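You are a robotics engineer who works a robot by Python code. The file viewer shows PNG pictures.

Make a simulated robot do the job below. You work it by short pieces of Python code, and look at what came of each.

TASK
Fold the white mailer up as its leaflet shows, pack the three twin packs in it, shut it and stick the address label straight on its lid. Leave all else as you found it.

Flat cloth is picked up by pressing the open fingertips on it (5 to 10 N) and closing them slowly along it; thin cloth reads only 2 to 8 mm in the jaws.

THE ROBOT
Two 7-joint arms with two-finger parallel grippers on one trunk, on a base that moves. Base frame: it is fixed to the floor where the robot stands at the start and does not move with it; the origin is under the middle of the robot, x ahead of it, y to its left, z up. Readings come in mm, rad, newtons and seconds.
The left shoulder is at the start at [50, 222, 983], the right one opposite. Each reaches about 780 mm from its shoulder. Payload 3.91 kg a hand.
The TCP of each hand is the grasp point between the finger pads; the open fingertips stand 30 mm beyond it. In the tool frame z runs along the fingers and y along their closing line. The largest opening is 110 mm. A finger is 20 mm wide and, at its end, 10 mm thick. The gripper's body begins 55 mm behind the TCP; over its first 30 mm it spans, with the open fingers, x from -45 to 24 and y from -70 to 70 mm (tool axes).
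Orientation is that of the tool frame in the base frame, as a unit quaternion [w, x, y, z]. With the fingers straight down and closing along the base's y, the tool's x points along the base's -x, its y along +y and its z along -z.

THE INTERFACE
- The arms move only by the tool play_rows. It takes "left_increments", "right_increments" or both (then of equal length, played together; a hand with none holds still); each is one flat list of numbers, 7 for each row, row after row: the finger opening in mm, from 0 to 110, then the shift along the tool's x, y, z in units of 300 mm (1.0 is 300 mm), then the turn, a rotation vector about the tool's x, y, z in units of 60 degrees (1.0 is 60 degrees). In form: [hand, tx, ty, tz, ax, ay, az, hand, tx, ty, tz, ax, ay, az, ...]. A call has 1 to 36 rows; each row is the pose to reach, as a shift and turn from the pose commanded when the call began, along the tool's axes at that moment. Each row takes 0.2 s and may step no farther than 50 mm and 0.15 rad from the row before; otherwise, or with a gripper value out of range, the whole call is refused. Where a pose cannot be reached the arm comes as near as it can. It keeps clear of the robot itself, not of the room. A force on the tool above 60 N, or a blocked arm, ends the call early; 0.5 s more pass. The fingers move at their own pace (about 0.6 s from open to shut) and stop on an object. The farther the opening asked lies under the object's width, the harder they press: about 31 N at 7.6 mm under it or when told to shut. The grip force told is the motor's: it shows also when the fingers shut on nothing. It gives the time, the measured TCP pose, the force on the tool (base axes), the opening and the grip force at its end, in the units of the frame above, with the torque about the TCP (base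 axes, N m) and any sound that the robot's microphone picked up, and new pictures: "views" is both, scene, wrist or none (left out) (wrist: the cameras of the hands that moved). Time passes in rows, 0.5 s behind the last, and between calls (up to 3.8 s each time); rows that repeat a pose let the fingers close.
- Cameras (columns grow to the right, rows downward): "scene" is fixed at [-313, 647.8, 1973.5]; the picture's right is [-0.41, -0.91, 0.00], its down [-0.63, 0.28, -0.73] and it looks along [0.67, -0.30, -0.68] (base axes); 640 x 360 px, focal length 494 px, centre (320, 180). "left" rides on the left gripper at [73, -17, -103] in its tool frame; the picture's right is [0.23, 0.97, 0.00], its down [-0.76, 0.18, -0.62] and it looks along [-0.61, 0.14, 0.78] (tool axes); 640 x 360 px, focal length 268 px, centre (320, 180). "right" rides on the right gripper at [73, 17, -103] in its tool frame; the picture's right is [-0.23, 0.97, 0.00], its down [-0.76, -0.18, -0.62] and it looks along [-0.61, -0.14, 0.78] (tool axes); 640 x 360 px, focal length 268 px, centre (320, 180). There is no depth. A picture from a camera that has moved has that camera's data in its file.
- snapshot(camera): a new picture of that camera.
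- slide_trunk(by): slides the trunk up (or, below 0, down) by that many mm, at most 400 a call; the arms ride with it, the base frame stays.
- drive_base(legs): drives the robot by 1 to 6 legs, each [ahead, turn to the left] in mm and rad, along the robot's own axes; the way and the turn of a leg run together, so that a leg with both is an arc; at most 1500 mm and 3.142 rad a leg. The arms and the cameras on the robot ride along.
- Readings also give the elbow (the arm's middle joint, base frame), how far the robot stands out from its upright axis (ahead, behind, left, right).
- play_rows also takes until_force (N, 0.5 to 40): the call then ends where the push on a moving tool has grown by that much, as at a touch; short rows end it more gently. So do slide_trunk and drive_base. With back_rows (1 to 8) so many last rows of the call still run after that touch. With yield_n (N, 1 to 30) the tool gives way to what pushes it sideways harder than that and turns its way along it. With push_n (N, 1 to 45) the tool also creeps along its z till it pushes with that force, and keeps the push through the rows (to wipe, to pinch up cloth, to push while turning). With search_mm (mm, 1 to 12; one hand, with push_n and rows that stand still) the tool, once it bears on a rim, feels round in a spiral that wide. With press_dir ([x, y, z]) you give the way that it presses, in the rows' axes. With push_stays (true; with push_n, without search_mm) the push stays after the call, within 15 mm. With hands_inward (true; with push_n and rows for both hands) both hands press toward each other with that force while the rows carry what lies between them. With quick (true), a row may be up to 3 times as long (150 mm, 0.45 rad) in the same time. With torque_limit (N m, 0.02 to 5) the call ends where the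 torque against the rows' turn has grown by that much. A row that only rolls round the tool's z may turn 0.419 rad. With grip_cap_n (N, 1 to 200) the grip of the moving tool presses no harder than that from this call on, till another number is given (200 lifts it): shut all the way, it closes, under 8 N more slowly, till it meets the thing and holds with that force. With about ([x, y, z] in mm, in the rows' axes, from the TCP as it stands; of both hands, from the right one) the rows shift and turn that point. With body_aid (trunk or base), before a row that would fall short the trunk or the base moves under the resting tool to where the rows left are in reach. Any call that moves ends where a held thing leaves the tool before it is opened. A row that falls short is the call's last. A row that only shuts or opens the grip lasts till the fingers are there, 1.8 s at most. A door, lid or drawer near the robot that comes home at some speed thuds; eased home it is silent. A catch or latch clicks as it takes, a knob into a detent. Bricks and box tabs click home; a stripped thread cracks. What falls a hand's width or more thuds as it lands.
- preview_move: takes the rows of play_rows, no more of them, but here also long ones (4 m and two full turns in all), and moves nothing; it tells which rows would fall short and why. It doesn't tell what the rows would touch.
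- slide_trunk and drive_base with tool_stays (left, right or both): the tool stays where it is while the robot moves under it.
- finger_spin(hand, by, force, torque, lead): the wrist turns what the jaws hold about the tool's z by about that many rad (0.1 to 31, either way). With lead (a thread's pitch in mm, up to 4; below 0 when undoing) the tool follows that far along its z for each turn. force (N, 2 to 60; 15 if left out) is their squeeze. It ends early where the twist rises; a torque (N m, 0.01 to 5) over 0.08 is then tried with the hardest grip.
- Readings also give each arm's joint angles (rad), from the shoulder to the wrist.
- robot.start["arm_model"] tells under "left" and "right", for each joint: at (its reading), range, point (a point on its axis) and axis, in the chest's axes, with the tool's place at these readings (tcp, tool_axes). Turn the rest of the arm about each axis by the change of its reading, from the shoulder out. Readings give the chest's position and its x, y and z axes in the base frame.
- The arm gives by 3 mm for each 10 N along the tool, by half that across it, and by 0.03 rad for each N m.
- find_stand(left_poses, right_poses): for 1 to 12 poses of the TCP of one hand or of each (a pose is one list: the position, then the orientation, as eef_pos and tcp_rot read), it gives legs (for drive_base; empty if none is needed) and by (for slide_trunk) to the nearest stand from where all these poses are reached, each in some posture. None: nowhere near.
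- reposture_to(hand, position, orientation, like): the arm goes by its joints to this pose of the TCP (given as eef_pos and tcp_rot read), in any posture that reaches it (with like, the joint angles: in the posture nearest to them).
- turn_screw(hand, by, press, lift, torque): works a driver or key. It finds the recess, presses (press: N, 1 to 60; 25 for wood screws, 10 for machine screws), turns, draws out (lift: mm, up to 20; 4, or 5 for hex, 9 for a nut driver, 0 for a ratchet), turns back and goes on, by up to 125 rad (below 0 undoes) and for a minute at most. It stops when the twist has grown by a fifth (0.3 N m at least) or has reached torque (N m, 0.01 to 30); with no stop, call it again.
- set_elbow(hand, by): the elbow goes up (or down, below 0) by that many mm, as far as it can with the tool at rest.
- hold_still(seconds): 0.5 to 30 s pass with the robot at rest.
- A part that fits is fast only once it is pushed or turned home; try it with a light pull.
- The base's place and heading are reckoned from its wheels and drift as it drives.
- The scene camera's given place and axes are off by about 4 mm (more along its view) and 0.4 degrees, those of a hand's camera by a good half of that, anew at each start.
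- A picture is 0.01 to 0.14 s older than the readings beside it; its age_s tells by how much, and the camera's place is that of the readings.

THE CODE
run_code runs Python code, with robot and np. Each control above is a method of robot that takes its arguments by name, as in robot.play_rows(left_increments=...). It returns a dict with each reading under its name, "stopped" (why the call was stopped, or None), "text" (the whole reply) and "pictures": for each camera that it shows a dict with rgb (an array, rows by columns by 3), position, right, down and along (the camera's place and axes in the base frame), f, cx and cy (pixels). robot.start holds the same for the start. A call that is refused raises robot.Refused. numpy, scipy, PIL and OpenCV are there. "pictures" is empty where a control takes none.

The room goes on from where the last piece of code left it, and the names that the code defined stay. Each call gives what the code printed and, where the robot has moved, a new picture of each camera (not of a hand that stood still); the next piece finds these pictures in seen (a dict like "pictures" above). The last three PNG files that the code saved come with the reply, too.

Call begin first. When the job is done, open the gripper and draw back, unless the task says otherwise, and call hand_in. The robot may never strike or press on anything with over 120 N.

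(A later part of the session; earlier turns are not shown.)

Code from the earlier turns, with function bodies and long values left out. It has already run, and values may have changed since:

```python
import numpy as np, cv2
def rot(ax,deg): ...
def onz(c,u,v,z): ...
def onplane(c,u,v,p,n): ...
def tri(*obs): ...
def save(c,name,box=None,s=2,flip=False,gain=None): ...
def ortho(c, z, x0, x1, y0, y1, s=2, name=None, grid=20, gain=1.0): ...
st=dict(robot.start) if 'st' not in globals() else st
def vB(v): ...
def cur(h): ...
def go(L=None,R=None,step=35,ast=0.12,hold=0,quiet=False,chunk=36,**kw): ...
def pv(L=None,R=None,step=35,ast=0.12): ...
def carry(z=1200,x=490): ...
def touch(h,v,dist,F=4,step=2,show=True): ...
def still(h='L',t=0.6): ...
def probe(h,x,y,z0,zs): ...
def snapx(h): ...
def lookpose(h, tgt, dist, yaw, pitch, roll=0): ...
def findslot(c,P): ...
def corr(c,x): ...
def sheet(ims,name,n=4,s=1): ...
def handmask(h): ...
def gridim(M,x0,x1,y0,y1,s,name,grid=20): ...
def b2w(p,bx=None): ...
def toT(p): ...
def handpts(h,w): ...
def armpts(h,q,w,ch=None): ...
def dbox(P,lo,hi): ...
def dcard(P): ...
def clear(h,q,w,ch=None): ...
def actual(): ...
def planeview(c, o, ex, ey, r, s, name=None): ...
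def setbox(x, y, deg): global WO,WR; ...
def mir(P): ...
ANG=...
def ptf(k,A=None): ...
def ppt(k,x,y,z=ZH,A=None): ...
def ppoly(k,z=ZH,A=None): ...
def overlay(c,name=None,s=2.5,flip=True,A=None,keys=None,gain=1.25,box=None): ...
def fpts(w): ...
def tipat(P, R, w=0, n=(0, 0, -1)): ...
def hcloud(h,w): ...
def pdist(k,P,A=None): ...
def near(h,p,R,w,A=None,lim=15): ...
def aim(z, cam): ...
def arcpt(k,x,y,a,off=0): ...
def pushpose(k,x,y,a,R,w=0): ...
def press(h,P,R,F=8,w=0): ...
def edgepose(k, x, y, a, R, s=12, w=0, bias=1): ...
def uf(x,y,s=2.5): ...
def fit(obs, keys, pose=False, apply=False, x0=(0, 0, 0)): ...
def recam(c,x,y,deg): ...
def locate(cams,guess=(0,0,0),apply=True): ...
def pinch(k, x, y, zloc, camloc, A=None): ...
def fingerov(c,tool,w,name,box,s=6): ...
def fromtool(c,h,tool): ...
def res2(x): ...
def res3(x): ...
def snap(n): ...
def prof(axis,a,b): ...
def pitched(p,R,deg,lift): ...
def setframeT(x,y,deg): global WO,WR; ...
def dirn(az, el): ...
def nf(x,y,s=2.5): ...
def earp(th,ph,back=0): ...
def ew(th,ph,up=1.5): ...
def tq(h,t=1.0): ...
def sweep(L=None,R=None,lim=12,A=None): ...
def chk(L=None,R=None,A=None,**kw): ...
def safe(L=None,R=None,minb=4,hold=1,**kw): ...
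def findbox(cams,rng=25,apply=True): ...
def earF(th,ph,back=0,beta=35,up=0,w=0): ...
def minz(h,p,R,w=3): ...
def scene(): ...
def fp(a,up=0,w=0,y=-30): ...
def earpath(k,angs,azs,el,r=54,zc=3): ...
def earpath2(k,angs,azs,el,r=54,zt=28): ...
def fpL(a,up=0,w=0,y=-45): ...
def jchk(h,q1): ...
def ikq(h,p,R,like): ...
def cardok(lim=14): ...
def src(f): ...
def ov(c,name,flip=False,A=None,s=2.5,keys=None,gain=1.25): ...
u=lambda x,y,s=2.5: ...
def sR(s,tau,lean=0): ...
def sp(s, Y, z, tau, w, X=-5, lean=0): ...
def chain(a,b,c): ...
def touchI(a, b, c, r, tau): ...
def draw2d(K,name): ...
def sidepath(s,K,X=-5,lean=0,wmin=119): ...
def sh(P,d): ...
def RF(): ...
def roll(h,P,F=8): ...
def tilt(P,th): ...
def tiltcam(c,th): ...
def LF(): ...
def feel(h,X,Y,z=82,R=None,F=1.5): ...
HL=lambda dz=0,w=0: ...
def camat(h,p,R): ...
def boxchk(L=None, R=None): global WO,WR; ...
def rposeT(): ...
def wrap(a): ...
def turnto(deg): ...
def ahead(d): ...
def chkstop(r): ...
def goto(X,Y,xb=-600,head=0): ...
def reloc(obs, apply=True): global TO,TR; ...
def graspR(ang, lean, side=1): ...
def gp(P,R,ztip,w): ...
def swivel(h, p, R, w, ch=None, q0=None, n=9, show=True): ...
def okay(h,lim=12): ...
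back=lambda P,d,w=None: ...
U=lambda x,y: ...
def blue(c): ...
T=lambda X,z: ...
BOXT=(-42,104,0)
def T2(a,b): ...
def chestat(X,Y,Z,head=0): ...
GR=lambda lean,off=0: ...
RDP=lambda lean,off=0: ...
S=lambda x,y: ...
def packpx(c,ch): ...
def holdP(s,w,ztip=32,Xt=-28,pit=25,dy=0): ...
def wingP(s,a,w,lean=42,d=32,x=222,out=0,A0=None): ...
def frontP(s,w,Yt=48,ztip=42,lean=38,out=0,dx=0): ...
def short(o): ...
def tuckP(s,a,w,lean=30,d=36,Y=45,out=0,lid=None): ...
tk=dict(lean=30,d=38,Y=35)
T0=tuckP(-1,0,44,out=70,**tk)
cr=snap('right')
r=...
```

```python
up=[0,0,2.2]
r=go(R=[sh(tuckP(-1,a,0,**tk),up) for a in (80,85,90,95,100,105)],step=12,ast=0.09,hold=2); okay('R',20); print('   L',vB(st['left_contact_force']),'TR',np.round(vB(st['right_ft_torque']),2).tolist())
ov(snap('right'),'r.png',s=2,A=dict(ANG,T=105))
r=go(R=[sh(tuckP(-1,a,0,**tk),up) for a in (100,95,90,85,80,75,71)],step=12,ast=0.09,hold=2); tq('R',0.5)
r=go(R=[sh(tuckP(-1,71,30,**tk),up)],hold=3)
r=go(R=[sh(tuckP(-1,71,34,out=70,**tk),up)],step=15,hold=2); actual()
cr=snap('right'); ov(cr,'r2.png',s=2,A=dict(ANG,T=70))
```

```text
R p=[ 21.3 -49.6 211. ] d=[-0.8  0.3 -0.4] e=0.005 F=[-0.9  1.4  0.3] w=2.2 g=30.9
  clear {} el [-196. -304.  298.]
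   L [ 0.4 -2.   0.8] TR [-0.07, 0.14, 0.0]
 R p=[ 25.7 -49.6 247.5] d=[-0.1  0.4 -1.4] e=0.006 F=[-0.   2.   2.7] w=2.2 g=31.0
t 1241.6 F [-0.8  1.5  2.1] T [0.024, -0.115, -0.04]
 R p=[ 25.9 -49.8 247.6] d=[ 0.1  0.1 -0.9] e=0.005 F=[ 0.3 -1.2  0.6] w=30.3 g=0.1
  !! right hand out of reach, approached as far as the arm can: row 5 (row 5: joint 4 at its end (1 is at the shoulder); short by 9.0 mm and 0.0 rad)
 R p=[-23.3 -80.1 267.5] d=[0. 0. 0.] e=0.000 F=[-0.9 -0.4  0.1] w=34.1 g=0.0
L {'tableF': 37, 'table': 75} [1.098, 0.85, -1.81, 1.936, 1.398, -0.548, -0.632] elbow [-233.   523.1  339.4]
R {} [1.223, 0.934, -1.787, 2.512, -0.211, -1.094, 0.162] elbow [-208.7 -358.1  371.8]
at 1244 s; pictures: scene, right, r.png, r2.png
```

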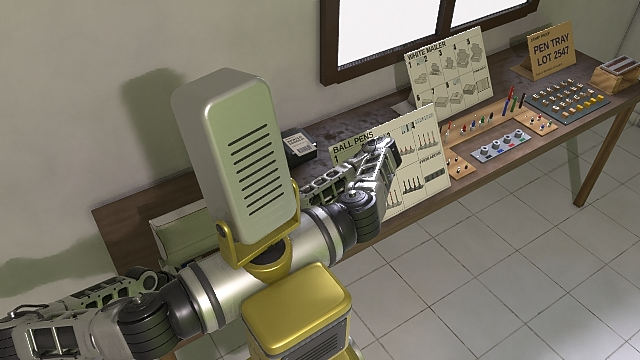

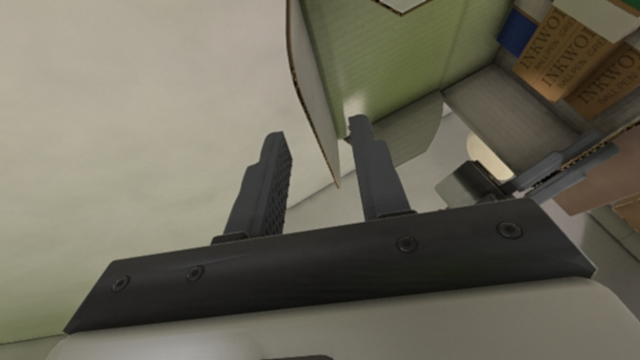

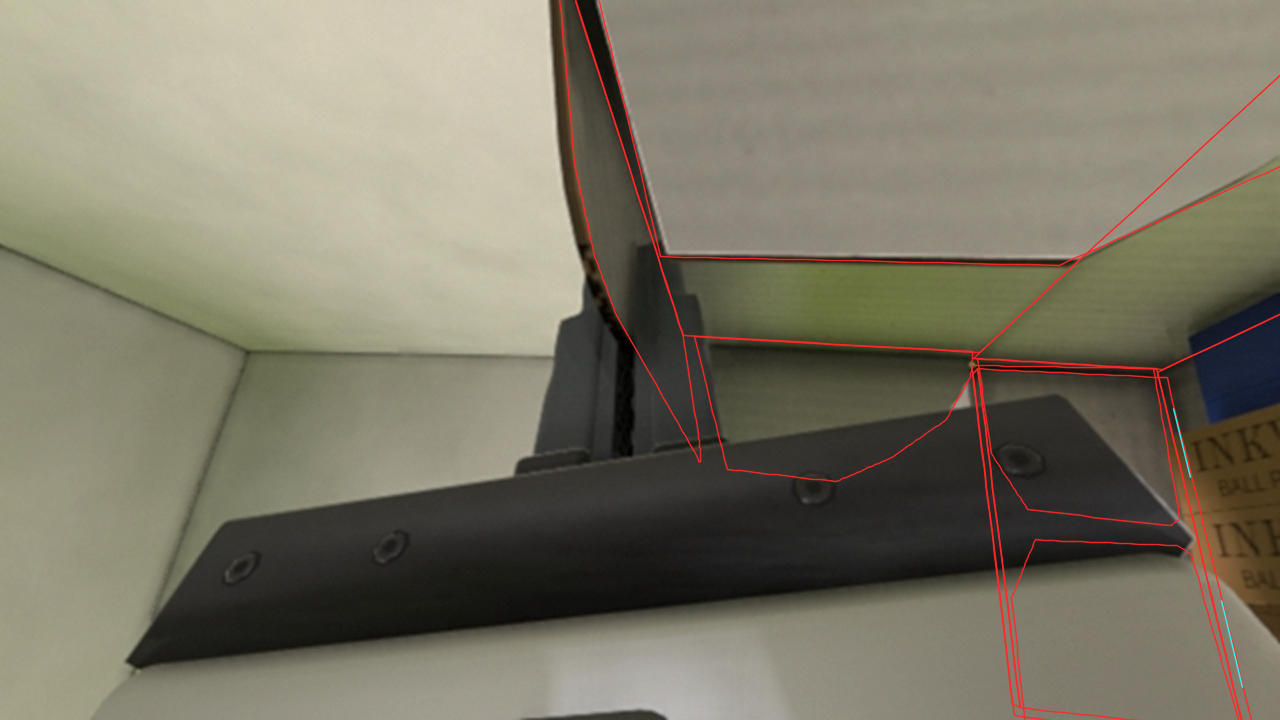

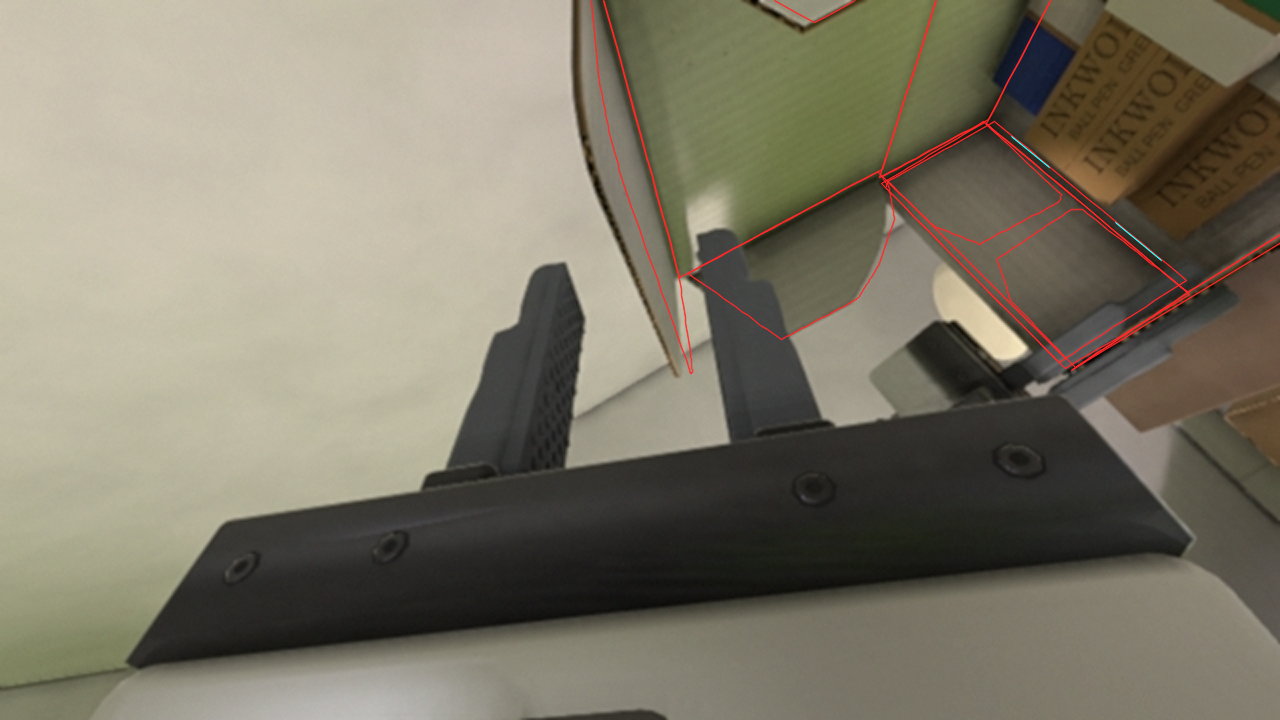

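```python
ANG['T']=67
def hingeXZ():
    p=ppt('B',151.5,0,1.5); return np.array([p[0],p[2]])
def lidA(th,phi=None):
    A=dict(ANG); A['lid']=180-ANG['B']-th
    if phi is not None: A['T']=phi
    return A
def farpt(th,u,off=0):
    t=np.radians(th); return hingeXZ()+u*np.array([-np.cos(t),np.sin(t)])+(1.5+off)*np.array([np.sin(t),np.cos(t)])
def nearpt(th,phi,d,off=0):
    t=np.radians(th); e=np.radians(th-phi); C=hingeXZ()+143.5*np.array([-np.cos(t),np.sin(t)])
    return C+d*np.array([-np.cos(e),np.sin(e)])+(1.5+off)*np.array([np.sin(e),np.cos(e)])
def strad(th,u,p,w,Y=0,off=0,out=0):
    P=farpt(th,u,off); pr=np.radians(p); c=np.array([np.cos(pr),np.sin(pr)]); z=np.array([np.sin(pr),-np.cos(pr)])
    T_=P-c*w/2-(30+out)*z
    return (np.array([T_[0],Y,T_[1]]),aim([z[0],0,z[1]],[0,-1,0]),w)
def both(th,phi,u,d,Y=0):
    v=farpt(th,u)-nearpt(th,phi,d); return strad(th,u,np.degrees(np.arctan2(v[1],v[0])),np.linalg.norm(v),Y)
print(hingeXZ())
for th,u,p in [(93,118,-14),(80,115,-14),(70,110,-14),(60,102,-14),(50,92,-13),(42,84,-11),(34,76,-8)]:
    P=strad(th,u,p,108); print(th,P[0].round(),near('R',*P,lidA(th),lim=25))
for phi in (67,75,85,95,103):
    P=both(34,phi,76,54); print(phi,P[0].round(),round(P[2],1),round(np.degrees(np.arcsin(P[1][0,2])),1),near('R',*P,lidA(34,phi),lim=25),'tip',nearpt(34,phi,73).round(1))
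print(ppt('F',-152,0,3),ppt('F',-152,0,0))
```

```text
[77.6 79.4]
93 [ 40.   0. 239.] {'lid:f': 0, 'T:f': 5}
80 [ 14.   0. 235.] {'lid:f': 0, 'T:f': 11}
70 [ -4.   0. 225.] {'lid:f': 0, 'T:f': 15}
60 [-17.   0. 211.] {'lid:f': 0, 'T:f': 9}
50 [-26.   0. 192.] {'lid:f': 0, 'T:f': 6}
42 [-31.   0. 176.] {'lid:f': 0, 'T:f': 8}
34 [-34.   0. 160.] {'lid:f': 0, 'T:f': 8}
67 [-34.   0. 157.] 103.2 -4.6 {'lid:f': 0, 'T:f': 0} tip [-103.4  121.1]
75 [-33.   0. 154.] 98.6 -1.3 {'lid:f': 0, 'T:f': 0} tip [-97.5 112.9]
85 [-32.   0. 151.] 92.1 2.8 {'lid:f': 0, 'T:f': 0} tip [-88.5 103.8]
95 [-30.   0. 148.] 84.9 6.8 {'lid:f': 0, 'T:f': 0} tip [-78.1  96.5]
103 [-28.   0. 146.] 78.7 9.8 {'lid:f': 0, 'T:f': 0} tip [-68.9  92. ]
[-75.8   0.   79.5] [-78.8   0.   79.4]
at 1244 s; pictures: none, as the robot has not moved
```

```python
r=go(L=[frontP(1,30)],hold=3)
r=go(L=[frontP(1,34,out=90)],step=15,hold=1)
def obsP(X,Y,Z,dn=35,yaw=0,w=108):
    # left camera at (X,Y,Z), fingers dn degrees below level, pointing to -Y turned by yaw toward +X, camera under the hand
    z=rot('z',yaw)@np.array([0,-np.cos(np.radians(dn)),-np.sin(np.radians(dn))]); R=aim(z,[0,0,-1])
    return (np.array([X,Y,Z])-R@np.array([73,-17,-103.]),R,w)
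OB=obsP(-72,330,135,dn=30)
print(OB[0])
S0=strad(93,118,-14,108,off=10,out=95)
mid=(np.array([-20,-70,345.]),aim([0.5,0.25,-0.8],[0,-1,0]),108)
print(S0[0])
o=chk(L=[OB,OB],R=[mid,S0]); print(short(o)); pv(L=[OB,OB],R=[mid,S0])
```

```text
L p=[-77.2  66.7  67.1] d=[-0.3  0.2  0. ] e=0.003 F=[-0.3 -0.7  0.1] w=29.6 g=0.1
 L p=[-77.3 122.3 139.2] d=[1.7 0.3 0.9] e=0.002 F=[ 0.8 -0.2 -0.4] w=33.6 g=0.1
[-55.  204.3 146.7]
[ 73.1   0.  331. ]
14 rows {'Lmg': (0.4, 5), 'Rik': (-15.0, 0), 'Rmg': (0.03, 0)}
  q L [0.72, 1.22, -1.21, 1.75, 2.4, -0.95, -1.7]
  q R [1.57, 0.02, -1.26, 0.98, 1.61, -1.96, -0.54]
  box: {}
{'Lik': (-0.0, 13), 'Lmg': (0.4, 5), 'Rik': (-15.0, 0), 'Rmg': (0.03, 0), 'box': {}}
14 rows: right hand would fall short: row 1, 2, 3, 4, 5, 6 (row 1: joint 4 at its end (1 is at the shoulder); short by 12.0 mm and 0.105 rad; another posture of the arm reaches the last pose; with body_aid the robot looks for a place from which the rows are in reach)
at 1247 s; pictures: scene, left
```

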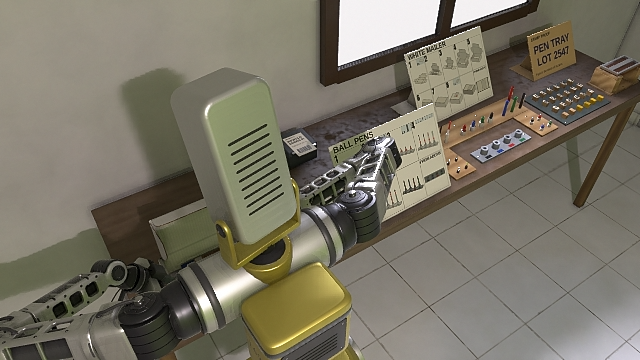

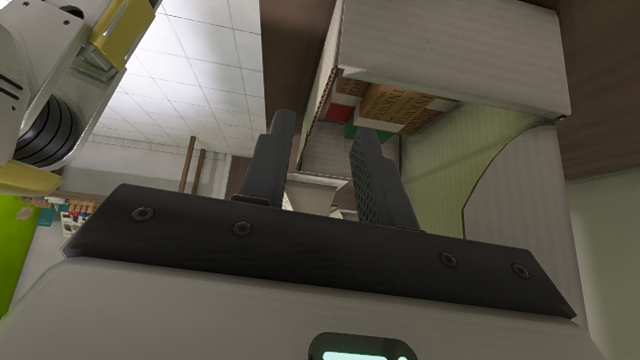

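```python
def tipP(t,z,cam,w):
    R=aim(z,cam); return (np.array(t,float)-30*R[:,2],R,w)
m1=tipP([-8,-68,272],[0.55,0.45,-0.7],[0.3,-1,0],34)
m2=tipP([5,-40,305],[0.2,0.25,-0.95],[0,-1,0],108)
S0=strad(93,118,-11,108,off=12,out=88)
o=chk(L=[OB,OB,OB],R=[m1,m2,S0]); print(short(o)); pv(L=[OB,OB,OB],R=[m1,m2,S0])
rest=[strad(93,118,-11,108,off=12)]+[strad(th,u,p,108) for th,u,p in [(93,118,-12),(80,115,-14),(70,110,-14),(60,102,-15),(50,92,-14),(42,84,-12),(34,76,-8)]]
pv(R=[m1,m2,S0]+rest); print(near('R',*rest[0],lim=25))
```

```text
14 rows {'Lmg': (0.39, 3), 'Rik': (-12.0, 0), 'Rmg': (0.03, 0)}
  q L [0.71, 1.22, -1.2, 1.75, 2.39, -0.96, -1.69]
  q R [1.94, 0.05, -1.97, 1.09, 2.24, -1.53, -0.62]
  box: {}
{'Lik': (-0.0, 13), 'Lmg': (0.39, 3), 'Rik': (-12.0, 0), 'Rmg': (0.03, 0), 'box': {}}
14 rows: right hand would fall short: row 1, 2, 3 (row 1: joint 4 at its end (1 is at the shoulder); short by 6.0 mm and 0.087 rad; another posture of the arm reaches the last pose; with body_aid the robot looks for a place from which the rows are in reach)
24 rows: right hand would fall short: row 1, 2, 3 (row 1: joint 4 at its end (1 is at the shoulder); short by 6.0 mm and 0.087 rad; another posture of the arm reaches the last pose; with body_aid the robot looks for a place from which the rows are in reach)
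{'lid:f': 12, 'T:f': 15}
at 1247 s; pictures: scene
```

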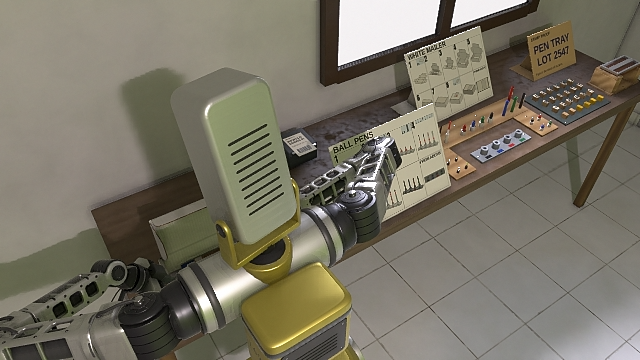

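```python
m0=sh((*cur('R'),34),[-6,50,0])
m1=tipP([-8,-10,275],[0.55,0.35,-0.75],[0.3,-1,0],34)
m2=tipP([10,-5,305],[0.2,0.15,-0.95],[0,-1,0],108)
r=safe(L=[OB]*4,R=[m0,m1,m2,S0],hold=2); actual()
cl=snap('left'); ov(cl,'l.png',s=2,flip=True); ov(snap('right'),'r.png',s=2)
```

```text
18 rows {'Lmg': (0.39, 3), 'Rik': (-4.0, 0), 'Rmg': (0.03, 0)}
  q L [0.66, 1.21, -1.13, 1.75, 2.37, -0.97, -1.67]
  q R [1.73, 0.09, -1.6, 1.09, 1.89, -1.73, -0.52]
  box: {}
 L p=[-53.8 204.3 145.5] d=[ 0.8 -0.  -0.9] e=0.004 F=[-0.3  0.2 -0.4] w=108.2 g=0.0
 R p=[ 66.9  -0.3 323.5] d=[ 0.1 -0.2  0.6] e=0.005 F=[-0.4  0.4 -0.3] w=108.0 g=0.2
L {} [0.99, 1.243, -1.543, 1.745, 2.532, -0.895, -1.785] elbow [-323.1  584.6  378.6]
R {} [1.614, 0.082, -1.391, 1.098, 1.691, -1.848, -0.483] elbow [ -97.8 -131.7  456.4]
at 1251 s; pictures: scene, right, left, l.png, r.png
```

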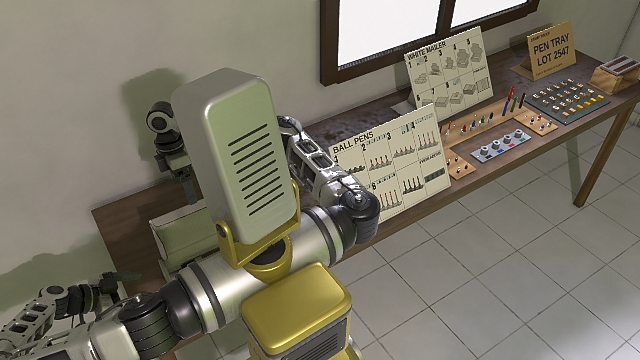

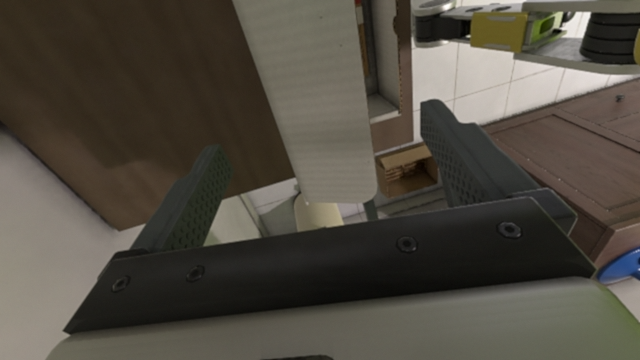

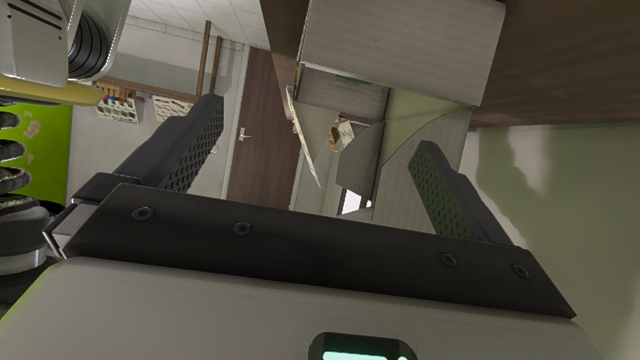

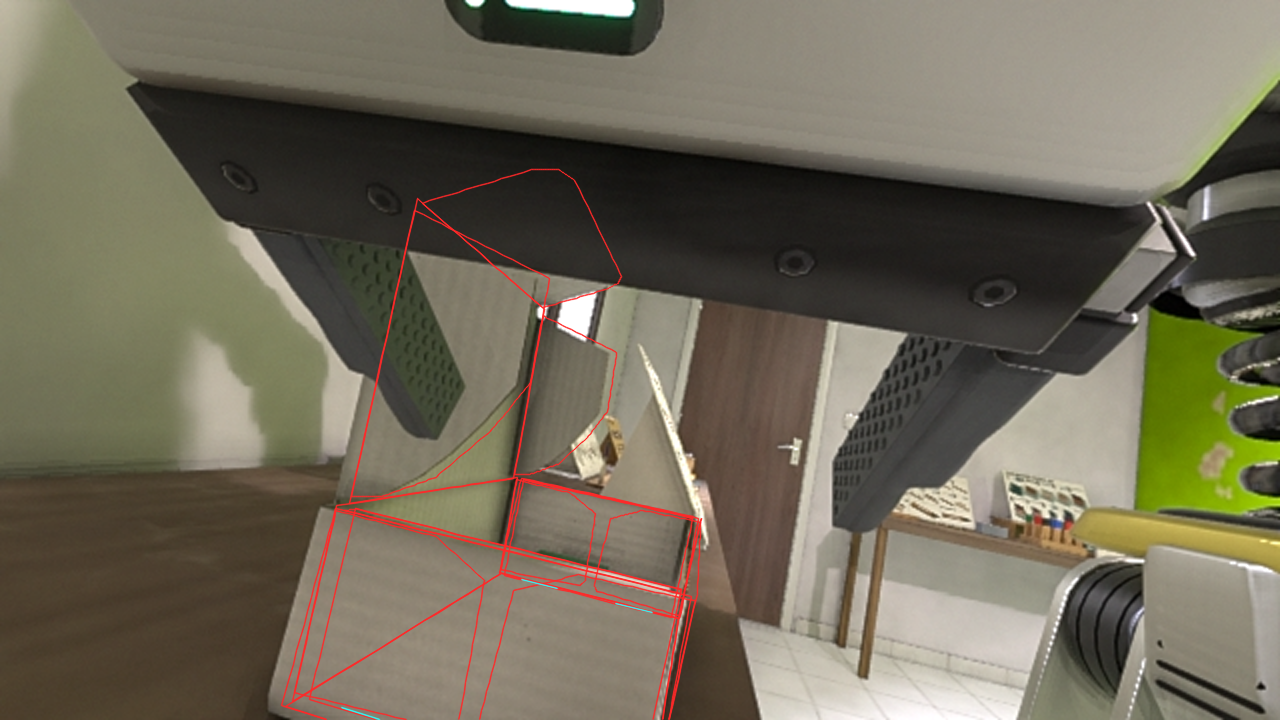

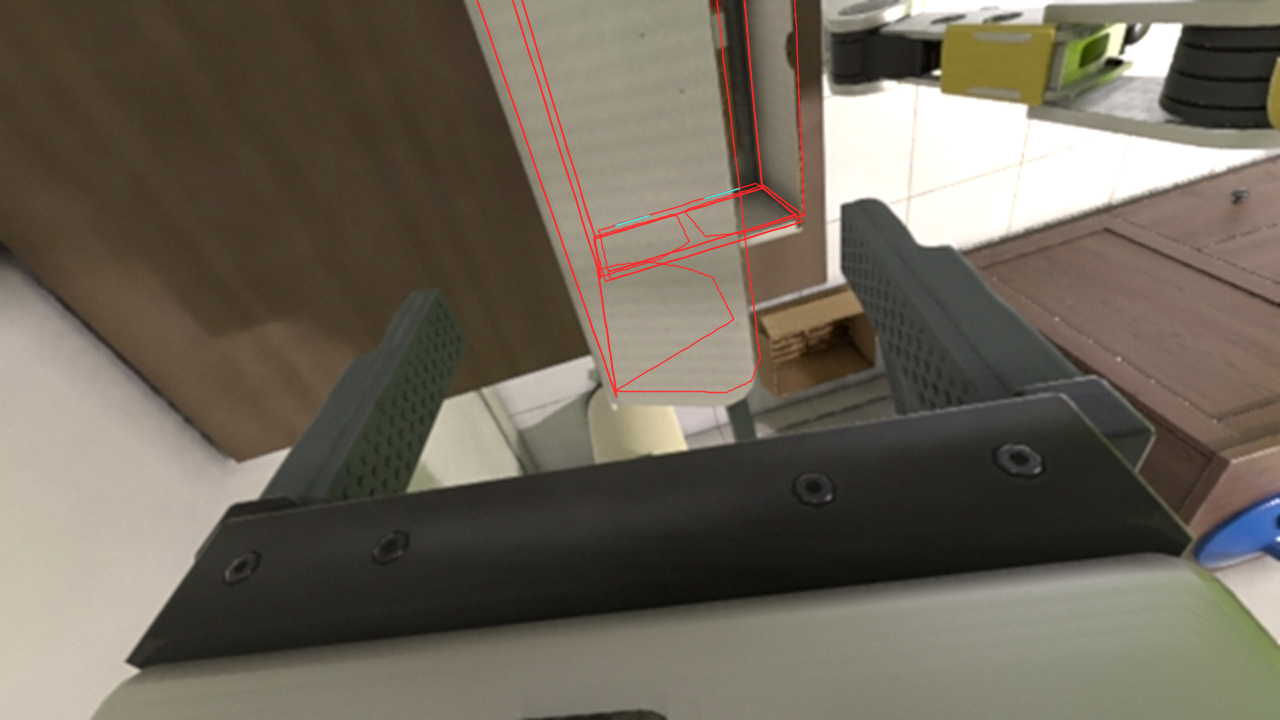

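```python
r=go(R=[rest[0]],step=12,hold=1,until_force=3); assert not r['stopped']
def dens(tab,n=3):
    tab=np.array(tab,float); s=np.linspace(0,len(tab)-1,(len(tab)-1)*n+1)
    return np.array([np.interp(s,range(len(tab)),tab[:,i]) for i in range(tab.shape[1])]).T
r=go(R=[strad(th,u,p,108) for th,u,p in dens([(93,118,-12),(80,115,-14),(70,110,-14),(60,102,-15)])],step=8,hold=2); tq('R',0.5)
cl=snap('left'); ov(cl,'l.png',s=2,flip=True,A=lidA(60)); ov(snap('right'),'r.png',s=2,A=lidA(60))
```

```text
R p=[ 51.1   1.1 235.2] d=[ 0.8  0.7 -0.8] e=0.007 F=[-0.1  0.8  0.2] w=108.0 g=0.1
 R p=[-17.7  -0.8 211.6] d=[-1.2 -0.8  0.2] e=0.009 F=[1.2 0.4 1.5] w=108.1 g=0.6
t 1258.6 F [1.3 0.7 0.4] T [-0.006, -0.11, -0.01]
at 1259 s; pictures: scene, right, l.png, r.png
```

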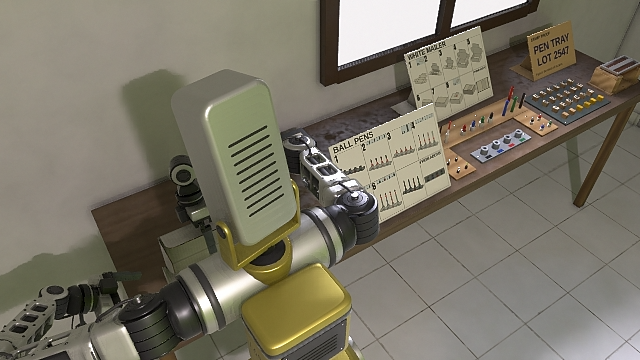

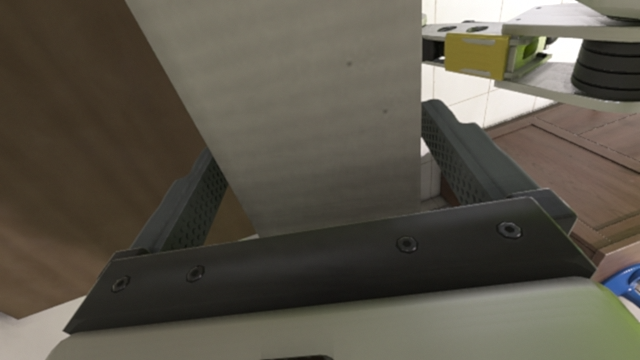

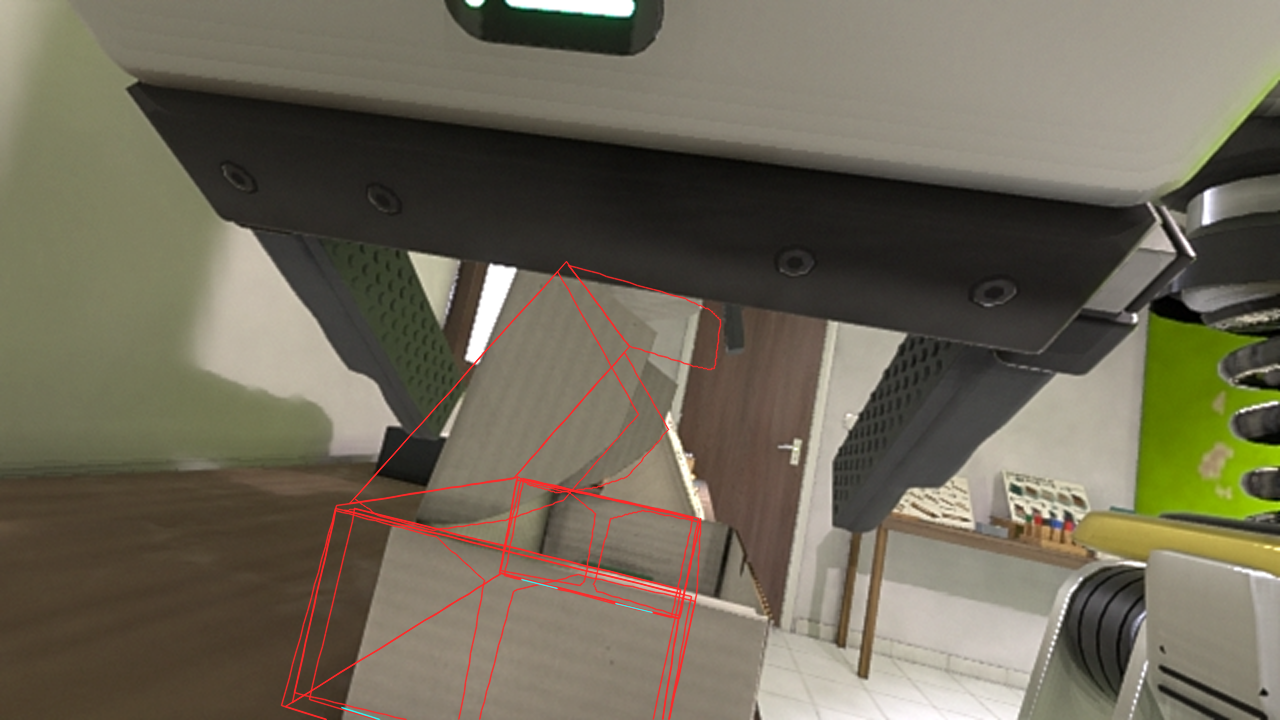

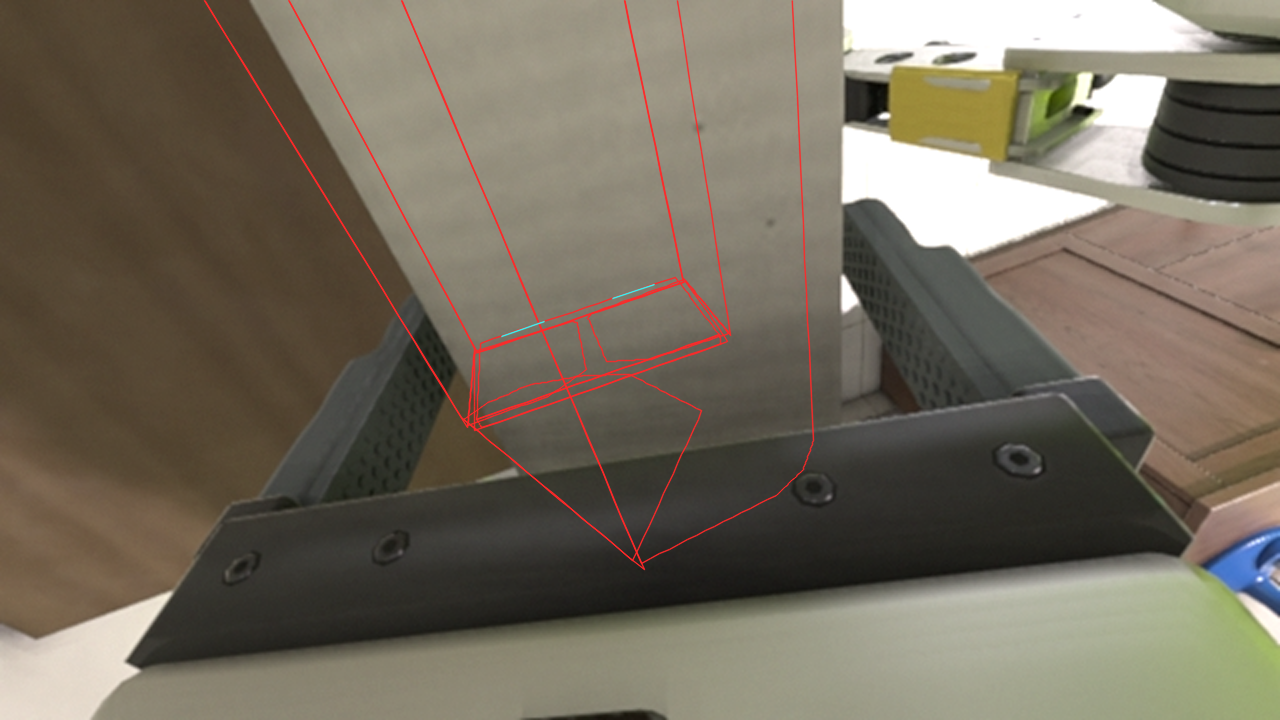

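```python
P0=(*cur('R'),108)
P1=sh(P0,[24,0,15])
r=go(R=[P1],step=5,hold=2,until_force=3); assert not r['stopped']
r=go(R=[sh(P1,[10,0,95])],step=12,hold=2,until_force=3)
cl=snap('left'); cr=snap('right'); ov(cl,'l.png',s=2,flip=True); ov(cr,'r.png',s=2)
```

```text
R p=[  7.5  -0.3 227.7] d=[ 0.  -0.2  0.9] e=0.005 F=[ 0.6 -0.3 -0.7] w=108.1 g=0.2
 R p=[ 18.3  -0.9 321.2] d=[ 0.5 -0.7 -0.2] e=0.003 F=[-0.9  0.2 -0.7] w=108.1 g=0.1
at 1265 s; pictures: scene, right, l.png, r.png
```

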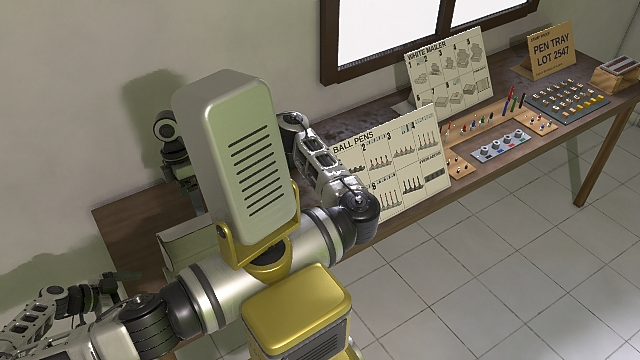

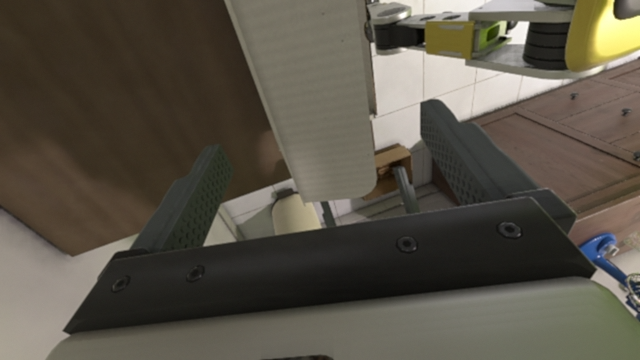

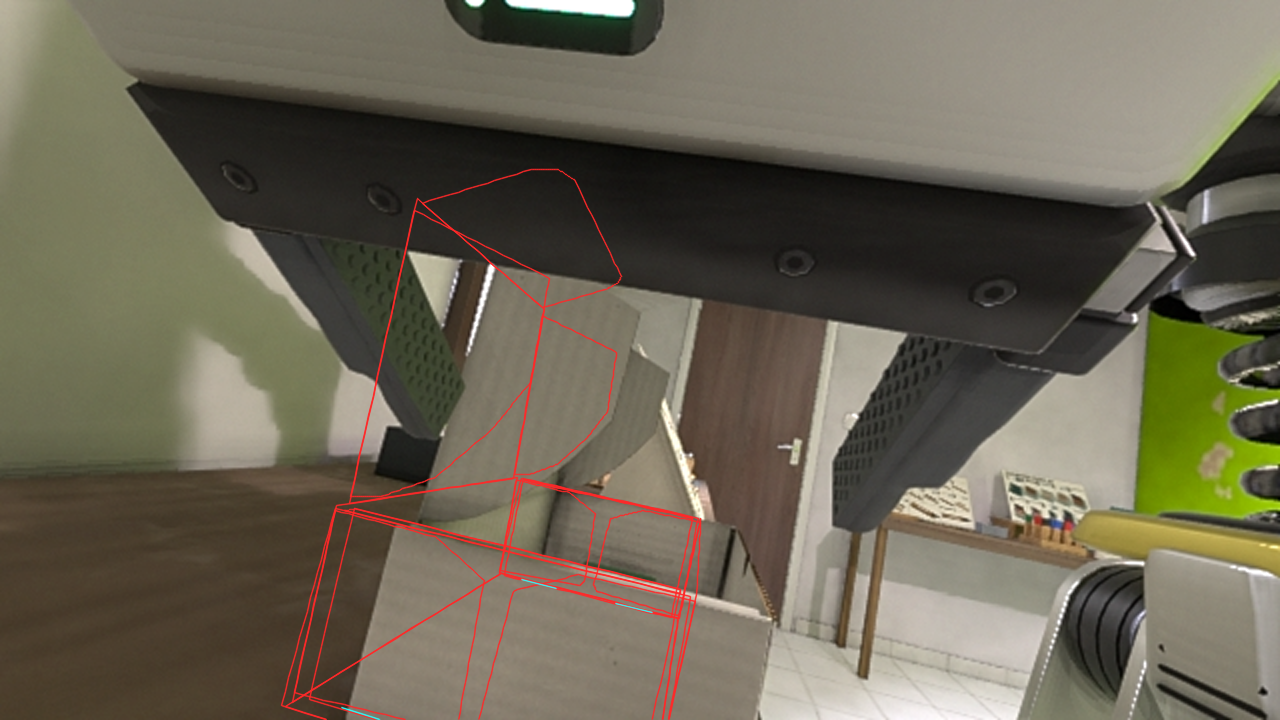

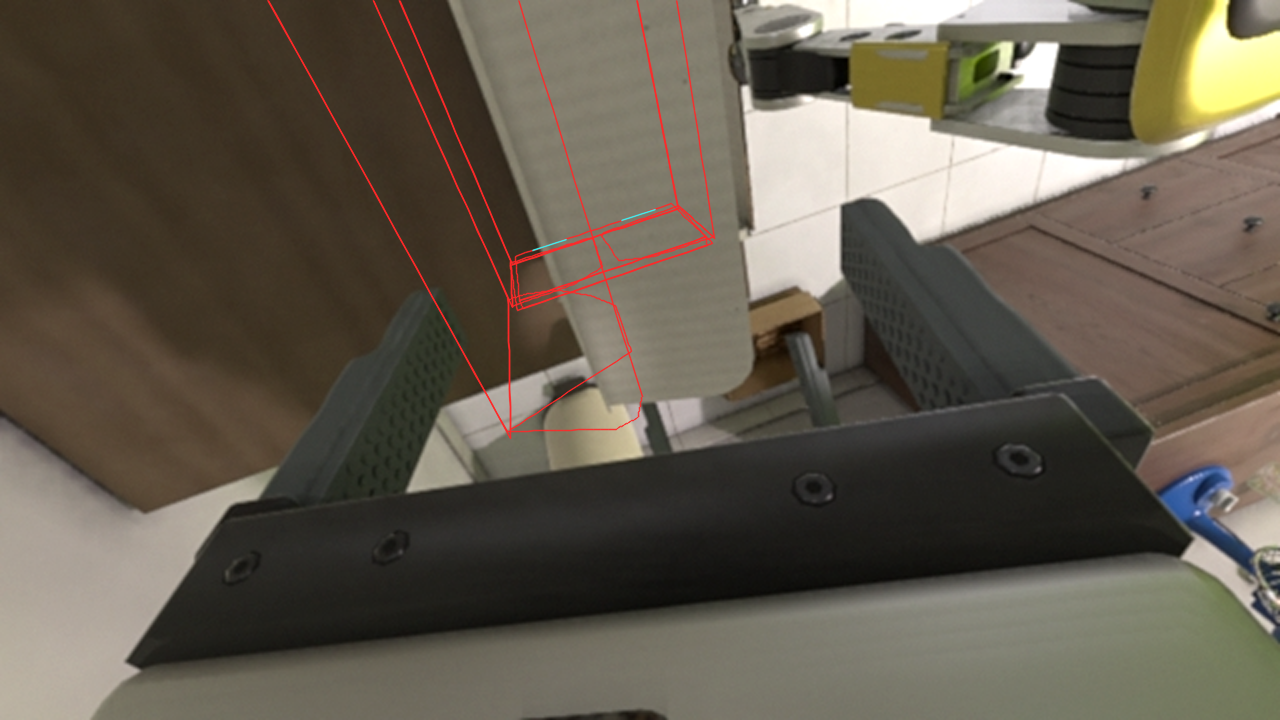

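```python
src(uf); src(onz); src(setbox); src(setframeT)
import inspect
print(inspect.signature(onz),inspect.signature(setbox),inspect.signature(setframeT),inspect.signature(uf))
U2=lambda x,y:np.array([(1280-x)/2,(720-y)/2])
for n,a,b in [('nearfront',(688,598),(772,621)),('nearback',(318,508),(393,527)),('farfront',(700,520),(737,526))]:
    print(n,onz(cl,U2(*a),80).round(1),onz(cl,U2(*b),80).round(1))
save(cl,'l.png',box=(220,0,480,230),s=5,flip=True,gain=1.4)
print(BOXT)
```

```text
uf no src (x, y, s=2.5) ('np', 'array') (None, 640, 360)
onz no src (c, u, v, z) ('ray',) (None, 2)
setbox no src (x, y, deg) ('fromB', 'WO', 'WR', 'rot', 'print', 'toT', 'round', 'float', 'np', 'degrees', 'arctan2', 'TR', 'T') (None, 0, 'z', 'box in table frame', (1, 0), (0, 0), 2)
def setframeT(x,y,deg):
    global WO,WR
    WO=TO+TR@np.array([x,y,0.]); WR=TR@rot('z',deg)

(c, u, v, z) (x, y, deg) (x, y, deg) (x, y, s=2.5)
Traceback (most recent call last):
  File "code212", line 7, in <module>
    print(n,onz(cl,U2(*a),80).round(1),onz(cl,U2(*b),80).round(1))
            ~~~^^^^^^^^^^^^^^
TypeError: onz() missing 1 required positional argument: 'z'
at 1265 s; pictures: none, as the robot has not moved
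```

```python
for n,a,b in [('nearfront',(688,598),(772,621)),('nearback',(318,508),(393,527)),('farfront',(700,520),(737,526))]:
    print(n,onz(cl,*U2(*a),80).round(1),onz(cl,*U2(*b),80).round(1))
save(cl,'l.png',box=(220,0,480,230),s=5,flip=True,gain=1.4)
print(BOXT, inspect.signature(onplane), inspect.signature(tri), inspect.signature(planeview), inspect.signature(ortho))
```

```text
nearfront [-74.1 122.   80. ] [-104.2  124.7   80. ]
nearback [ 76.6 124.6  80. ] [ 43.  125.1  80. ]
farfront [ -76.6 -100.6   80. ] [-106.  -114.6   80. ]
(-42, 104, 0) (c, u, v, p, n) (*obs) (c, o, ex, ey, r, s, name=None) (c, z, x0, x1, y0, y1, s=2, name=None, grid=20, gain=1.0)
at 1265 s; pictures: l.png
```

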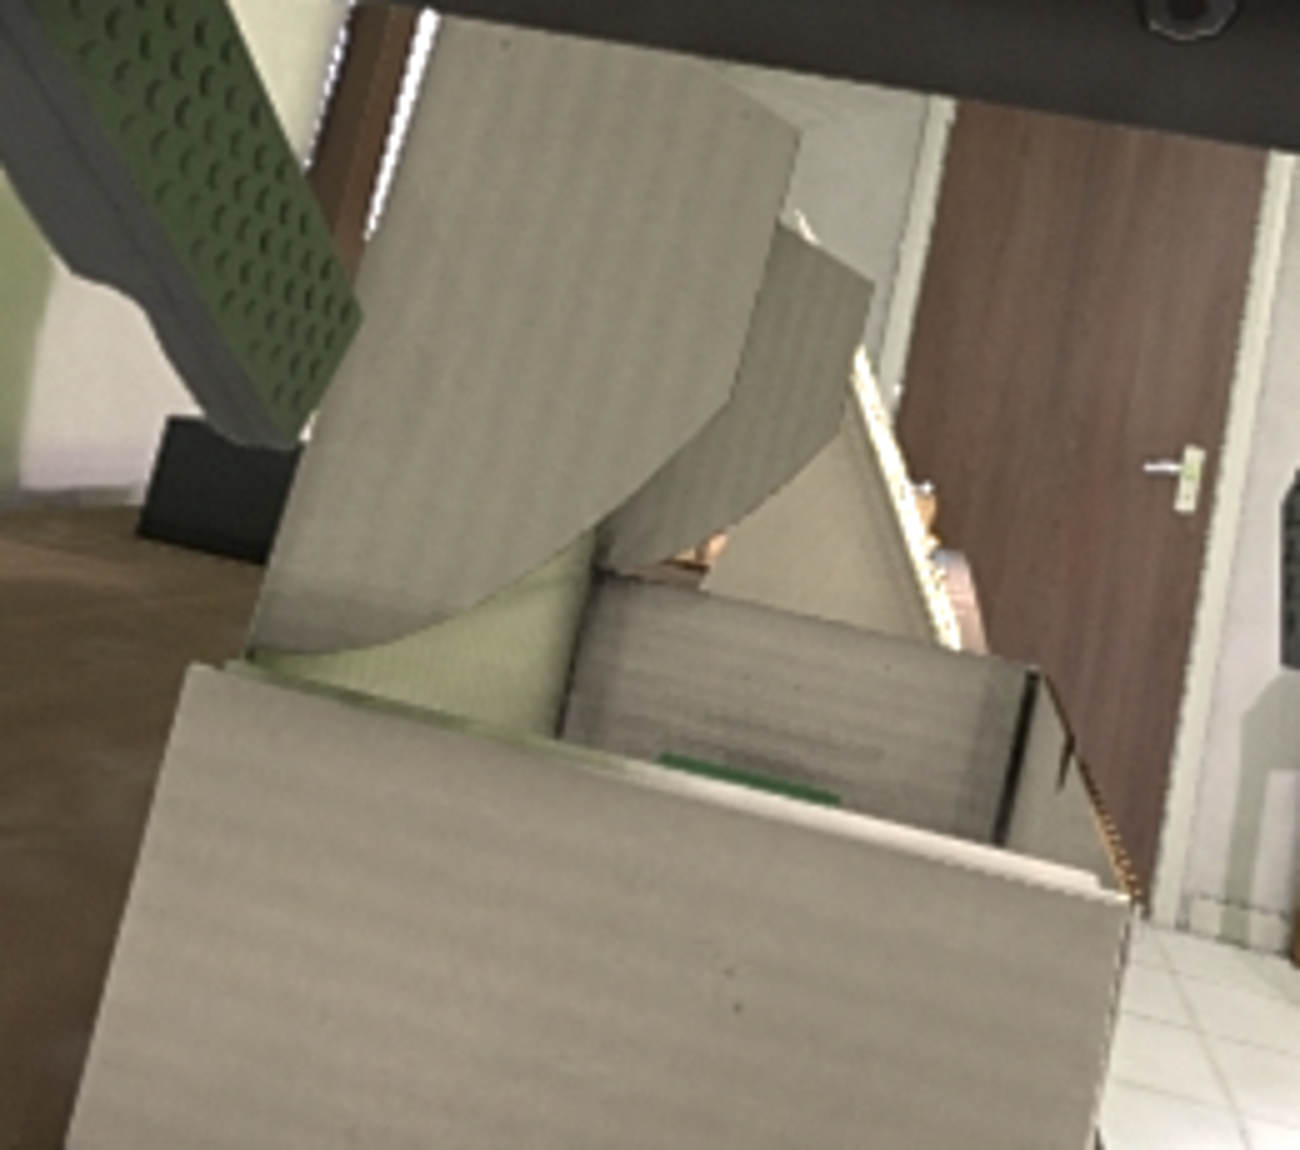

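```python
fk2=dict(Yt=58,ztip=61,lean=52)
H3=frontP(1,0,**fk2)
for th in (84,60,50,44,40): print(th,near('L',H3[0],H3[1],3,lidA(th),lim=22), near('L',H3[0],H3[1],24,lidA(th),lim=10))
setbox(-31,0,0); ANG['lid']=93-84
r=safe(L=[frontP(1,34,out=62,**fk2)],hold=2)
cl=snap('left'); ov(cl,'l.png',s=2,flip=True)
```

```text
84 {'F:f': 0, 'eFl:f': 10, 'Wl:BODY': 20, 'Sl:f': 11, 'Ml:f': 7, 'Il:f': 7} {'Ml:f': 7, 'Il:f': 7}
60 {'F:f': 0, 'eFl:f': 10, 'Wl:BODY': 10, 'Sl:f': 11, 'Ml:f': 7, 'Il:f': 7} {'Wl:BODY': 10, 'Ml:f': 7, 'Il:f': 7}
50 {'F:f': 0, 'T:BODY': 17, 'eFl:f': 10, 'Wl:f': 17, 'Wl:BODY': 8, 'Sl:f': 11, 'Ml:f': 7, 'Il:f': 7} {'Wl:f': 9, 'Wl:BODY': 8, 'Ml:f': 7, 'Il:f': 7}
44 {'F:f': 0, 'T:BODY': 6, 'eFl:f': 10, 'Wl:f': 9, 'Wl:BODY': 7, 'Sl:f': 11, 'Ml:f': 7, 'Il:f': 7} {'T:BODY': 6, 'Wl:f': 0, 'Wl:BODY': 7, 'Ml:f': 7, 'Il:f': 7}
40 {'F:f': 0, 'lid:BODY': 16, 'T:BODY': 5, 'eFl:f': 10, 'Wl:f': 7, 'Wl:BODY': 6, 'Sl:f': 11, 'Ml:f': 7, 'Il:f': 7} {'T:BODY': 5, 'Wl:f': 0, 'Wl:BODY': 6, 'Ml:f': 7, 'Il:f': 7}
box in table frame [-73. 104.   0.] 0.0
3 rows {'Lmg': (0.45, 2)}
  q L [0.97, 1.21, -1.65, 2.07, 2.05, -0.54, -1.38]
  box: {}
 L p=[-78.9 130.6 118.9] d=[ 0.1  0.1 -0.1] e=0.003 F=[0.1 0.2 0.1] w=34.5 g=0.1
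at 1266 s; pictures: scene, left, l.png
```

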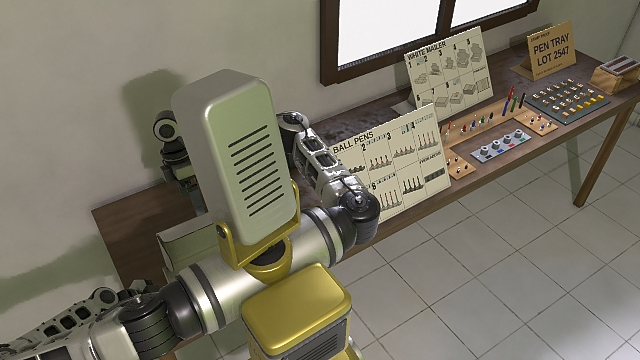

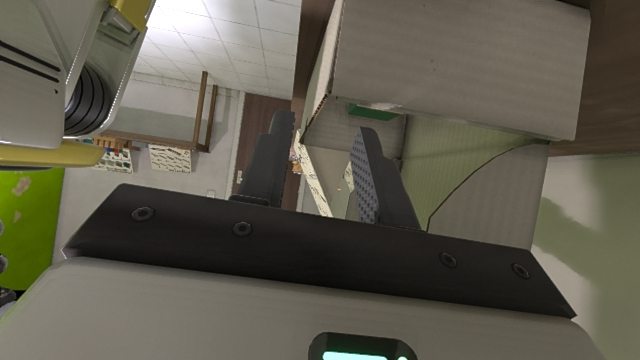

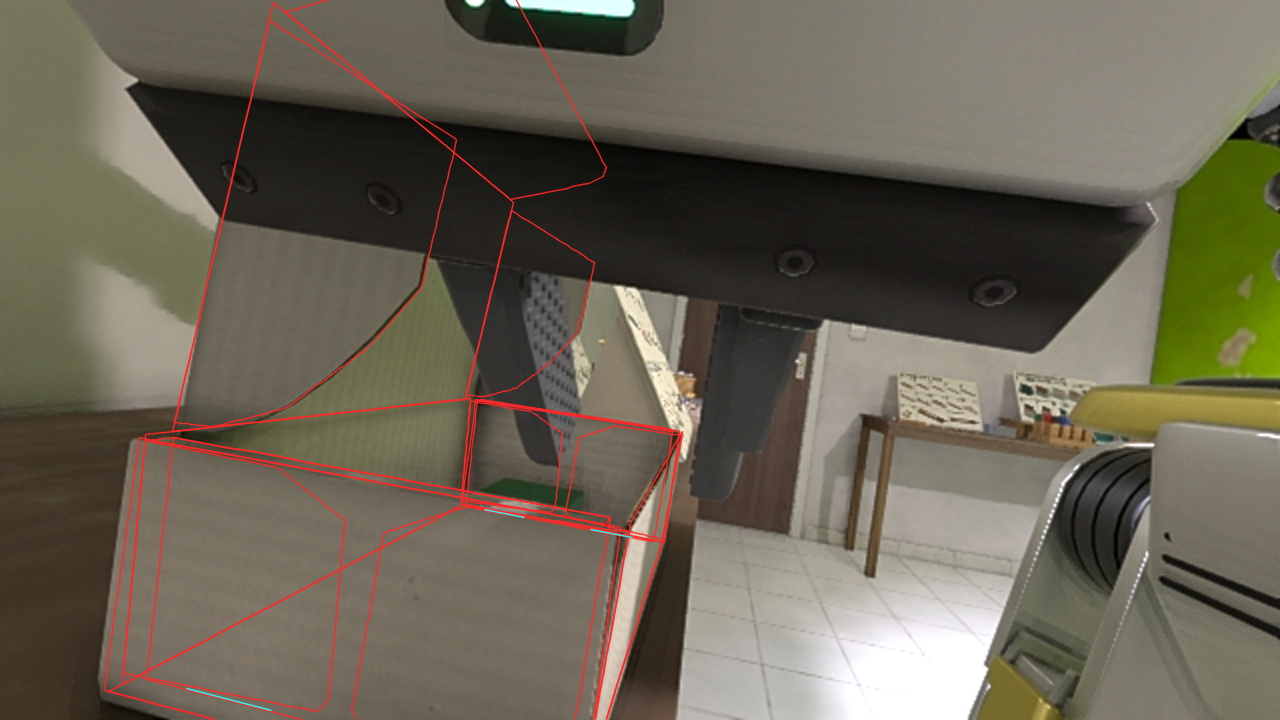

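```python
r=go(L=[frontP(1,30,**fk2)],step=10,hold=2,until_force=3); assert not r['stopped']
r=go(L=[frontP(1,0,**fk2)],hold=4); tq('L',0.5)
r=go(L=[sh(frontP(1,0,**fk2),[31,0,0.3])],step=5,hold=2); tq('L',0.5)
setbox(31,0,0)
r=go(R=[strad(84,118,-12,108,off=12,out=88)],hold=2)
ov(snap('left'),'l.png',s=2,flip=True); ov(snap('right'),'r.png',s=2)
```

```text
L p=[-77.   81.3  80.7] d=[ 0.3 -0.2 -0.1] e=0.003 F=[-0.3  0.5 -0.4] w=30.4 g=0.1
 L p=[-77.3  81.1  80.8] d=[ 0.  -0.4 -0.1] e=0.005 F=[-0.1  0.7 -0.4] w=2.8 g=30.9
t 1270.8 F [1.  0.5 0.6] T [-0.031, 0.136, -0.05]
 L p=[-46.2  81.7  80.7] d=[ 0.1  0.  -0.5] e=0.005 F=[-0.5 -1.9  1.1] w=2.8 g=30.9
t 1273.2 F [-0.2 -2.2  0.6] T [0.208, 0.041, -0.06]
box in table frame [-42. 104.   0.] 0.0
 R p=[ 50.8   0.7 324.3] d=[ 0.3  0.5 -0.4] e=0.004 F=[-0.6 -1.   0. ] w=108.1 g=0.1
at 1274 s; pictures: scene, right, left, l.png, r.png
```

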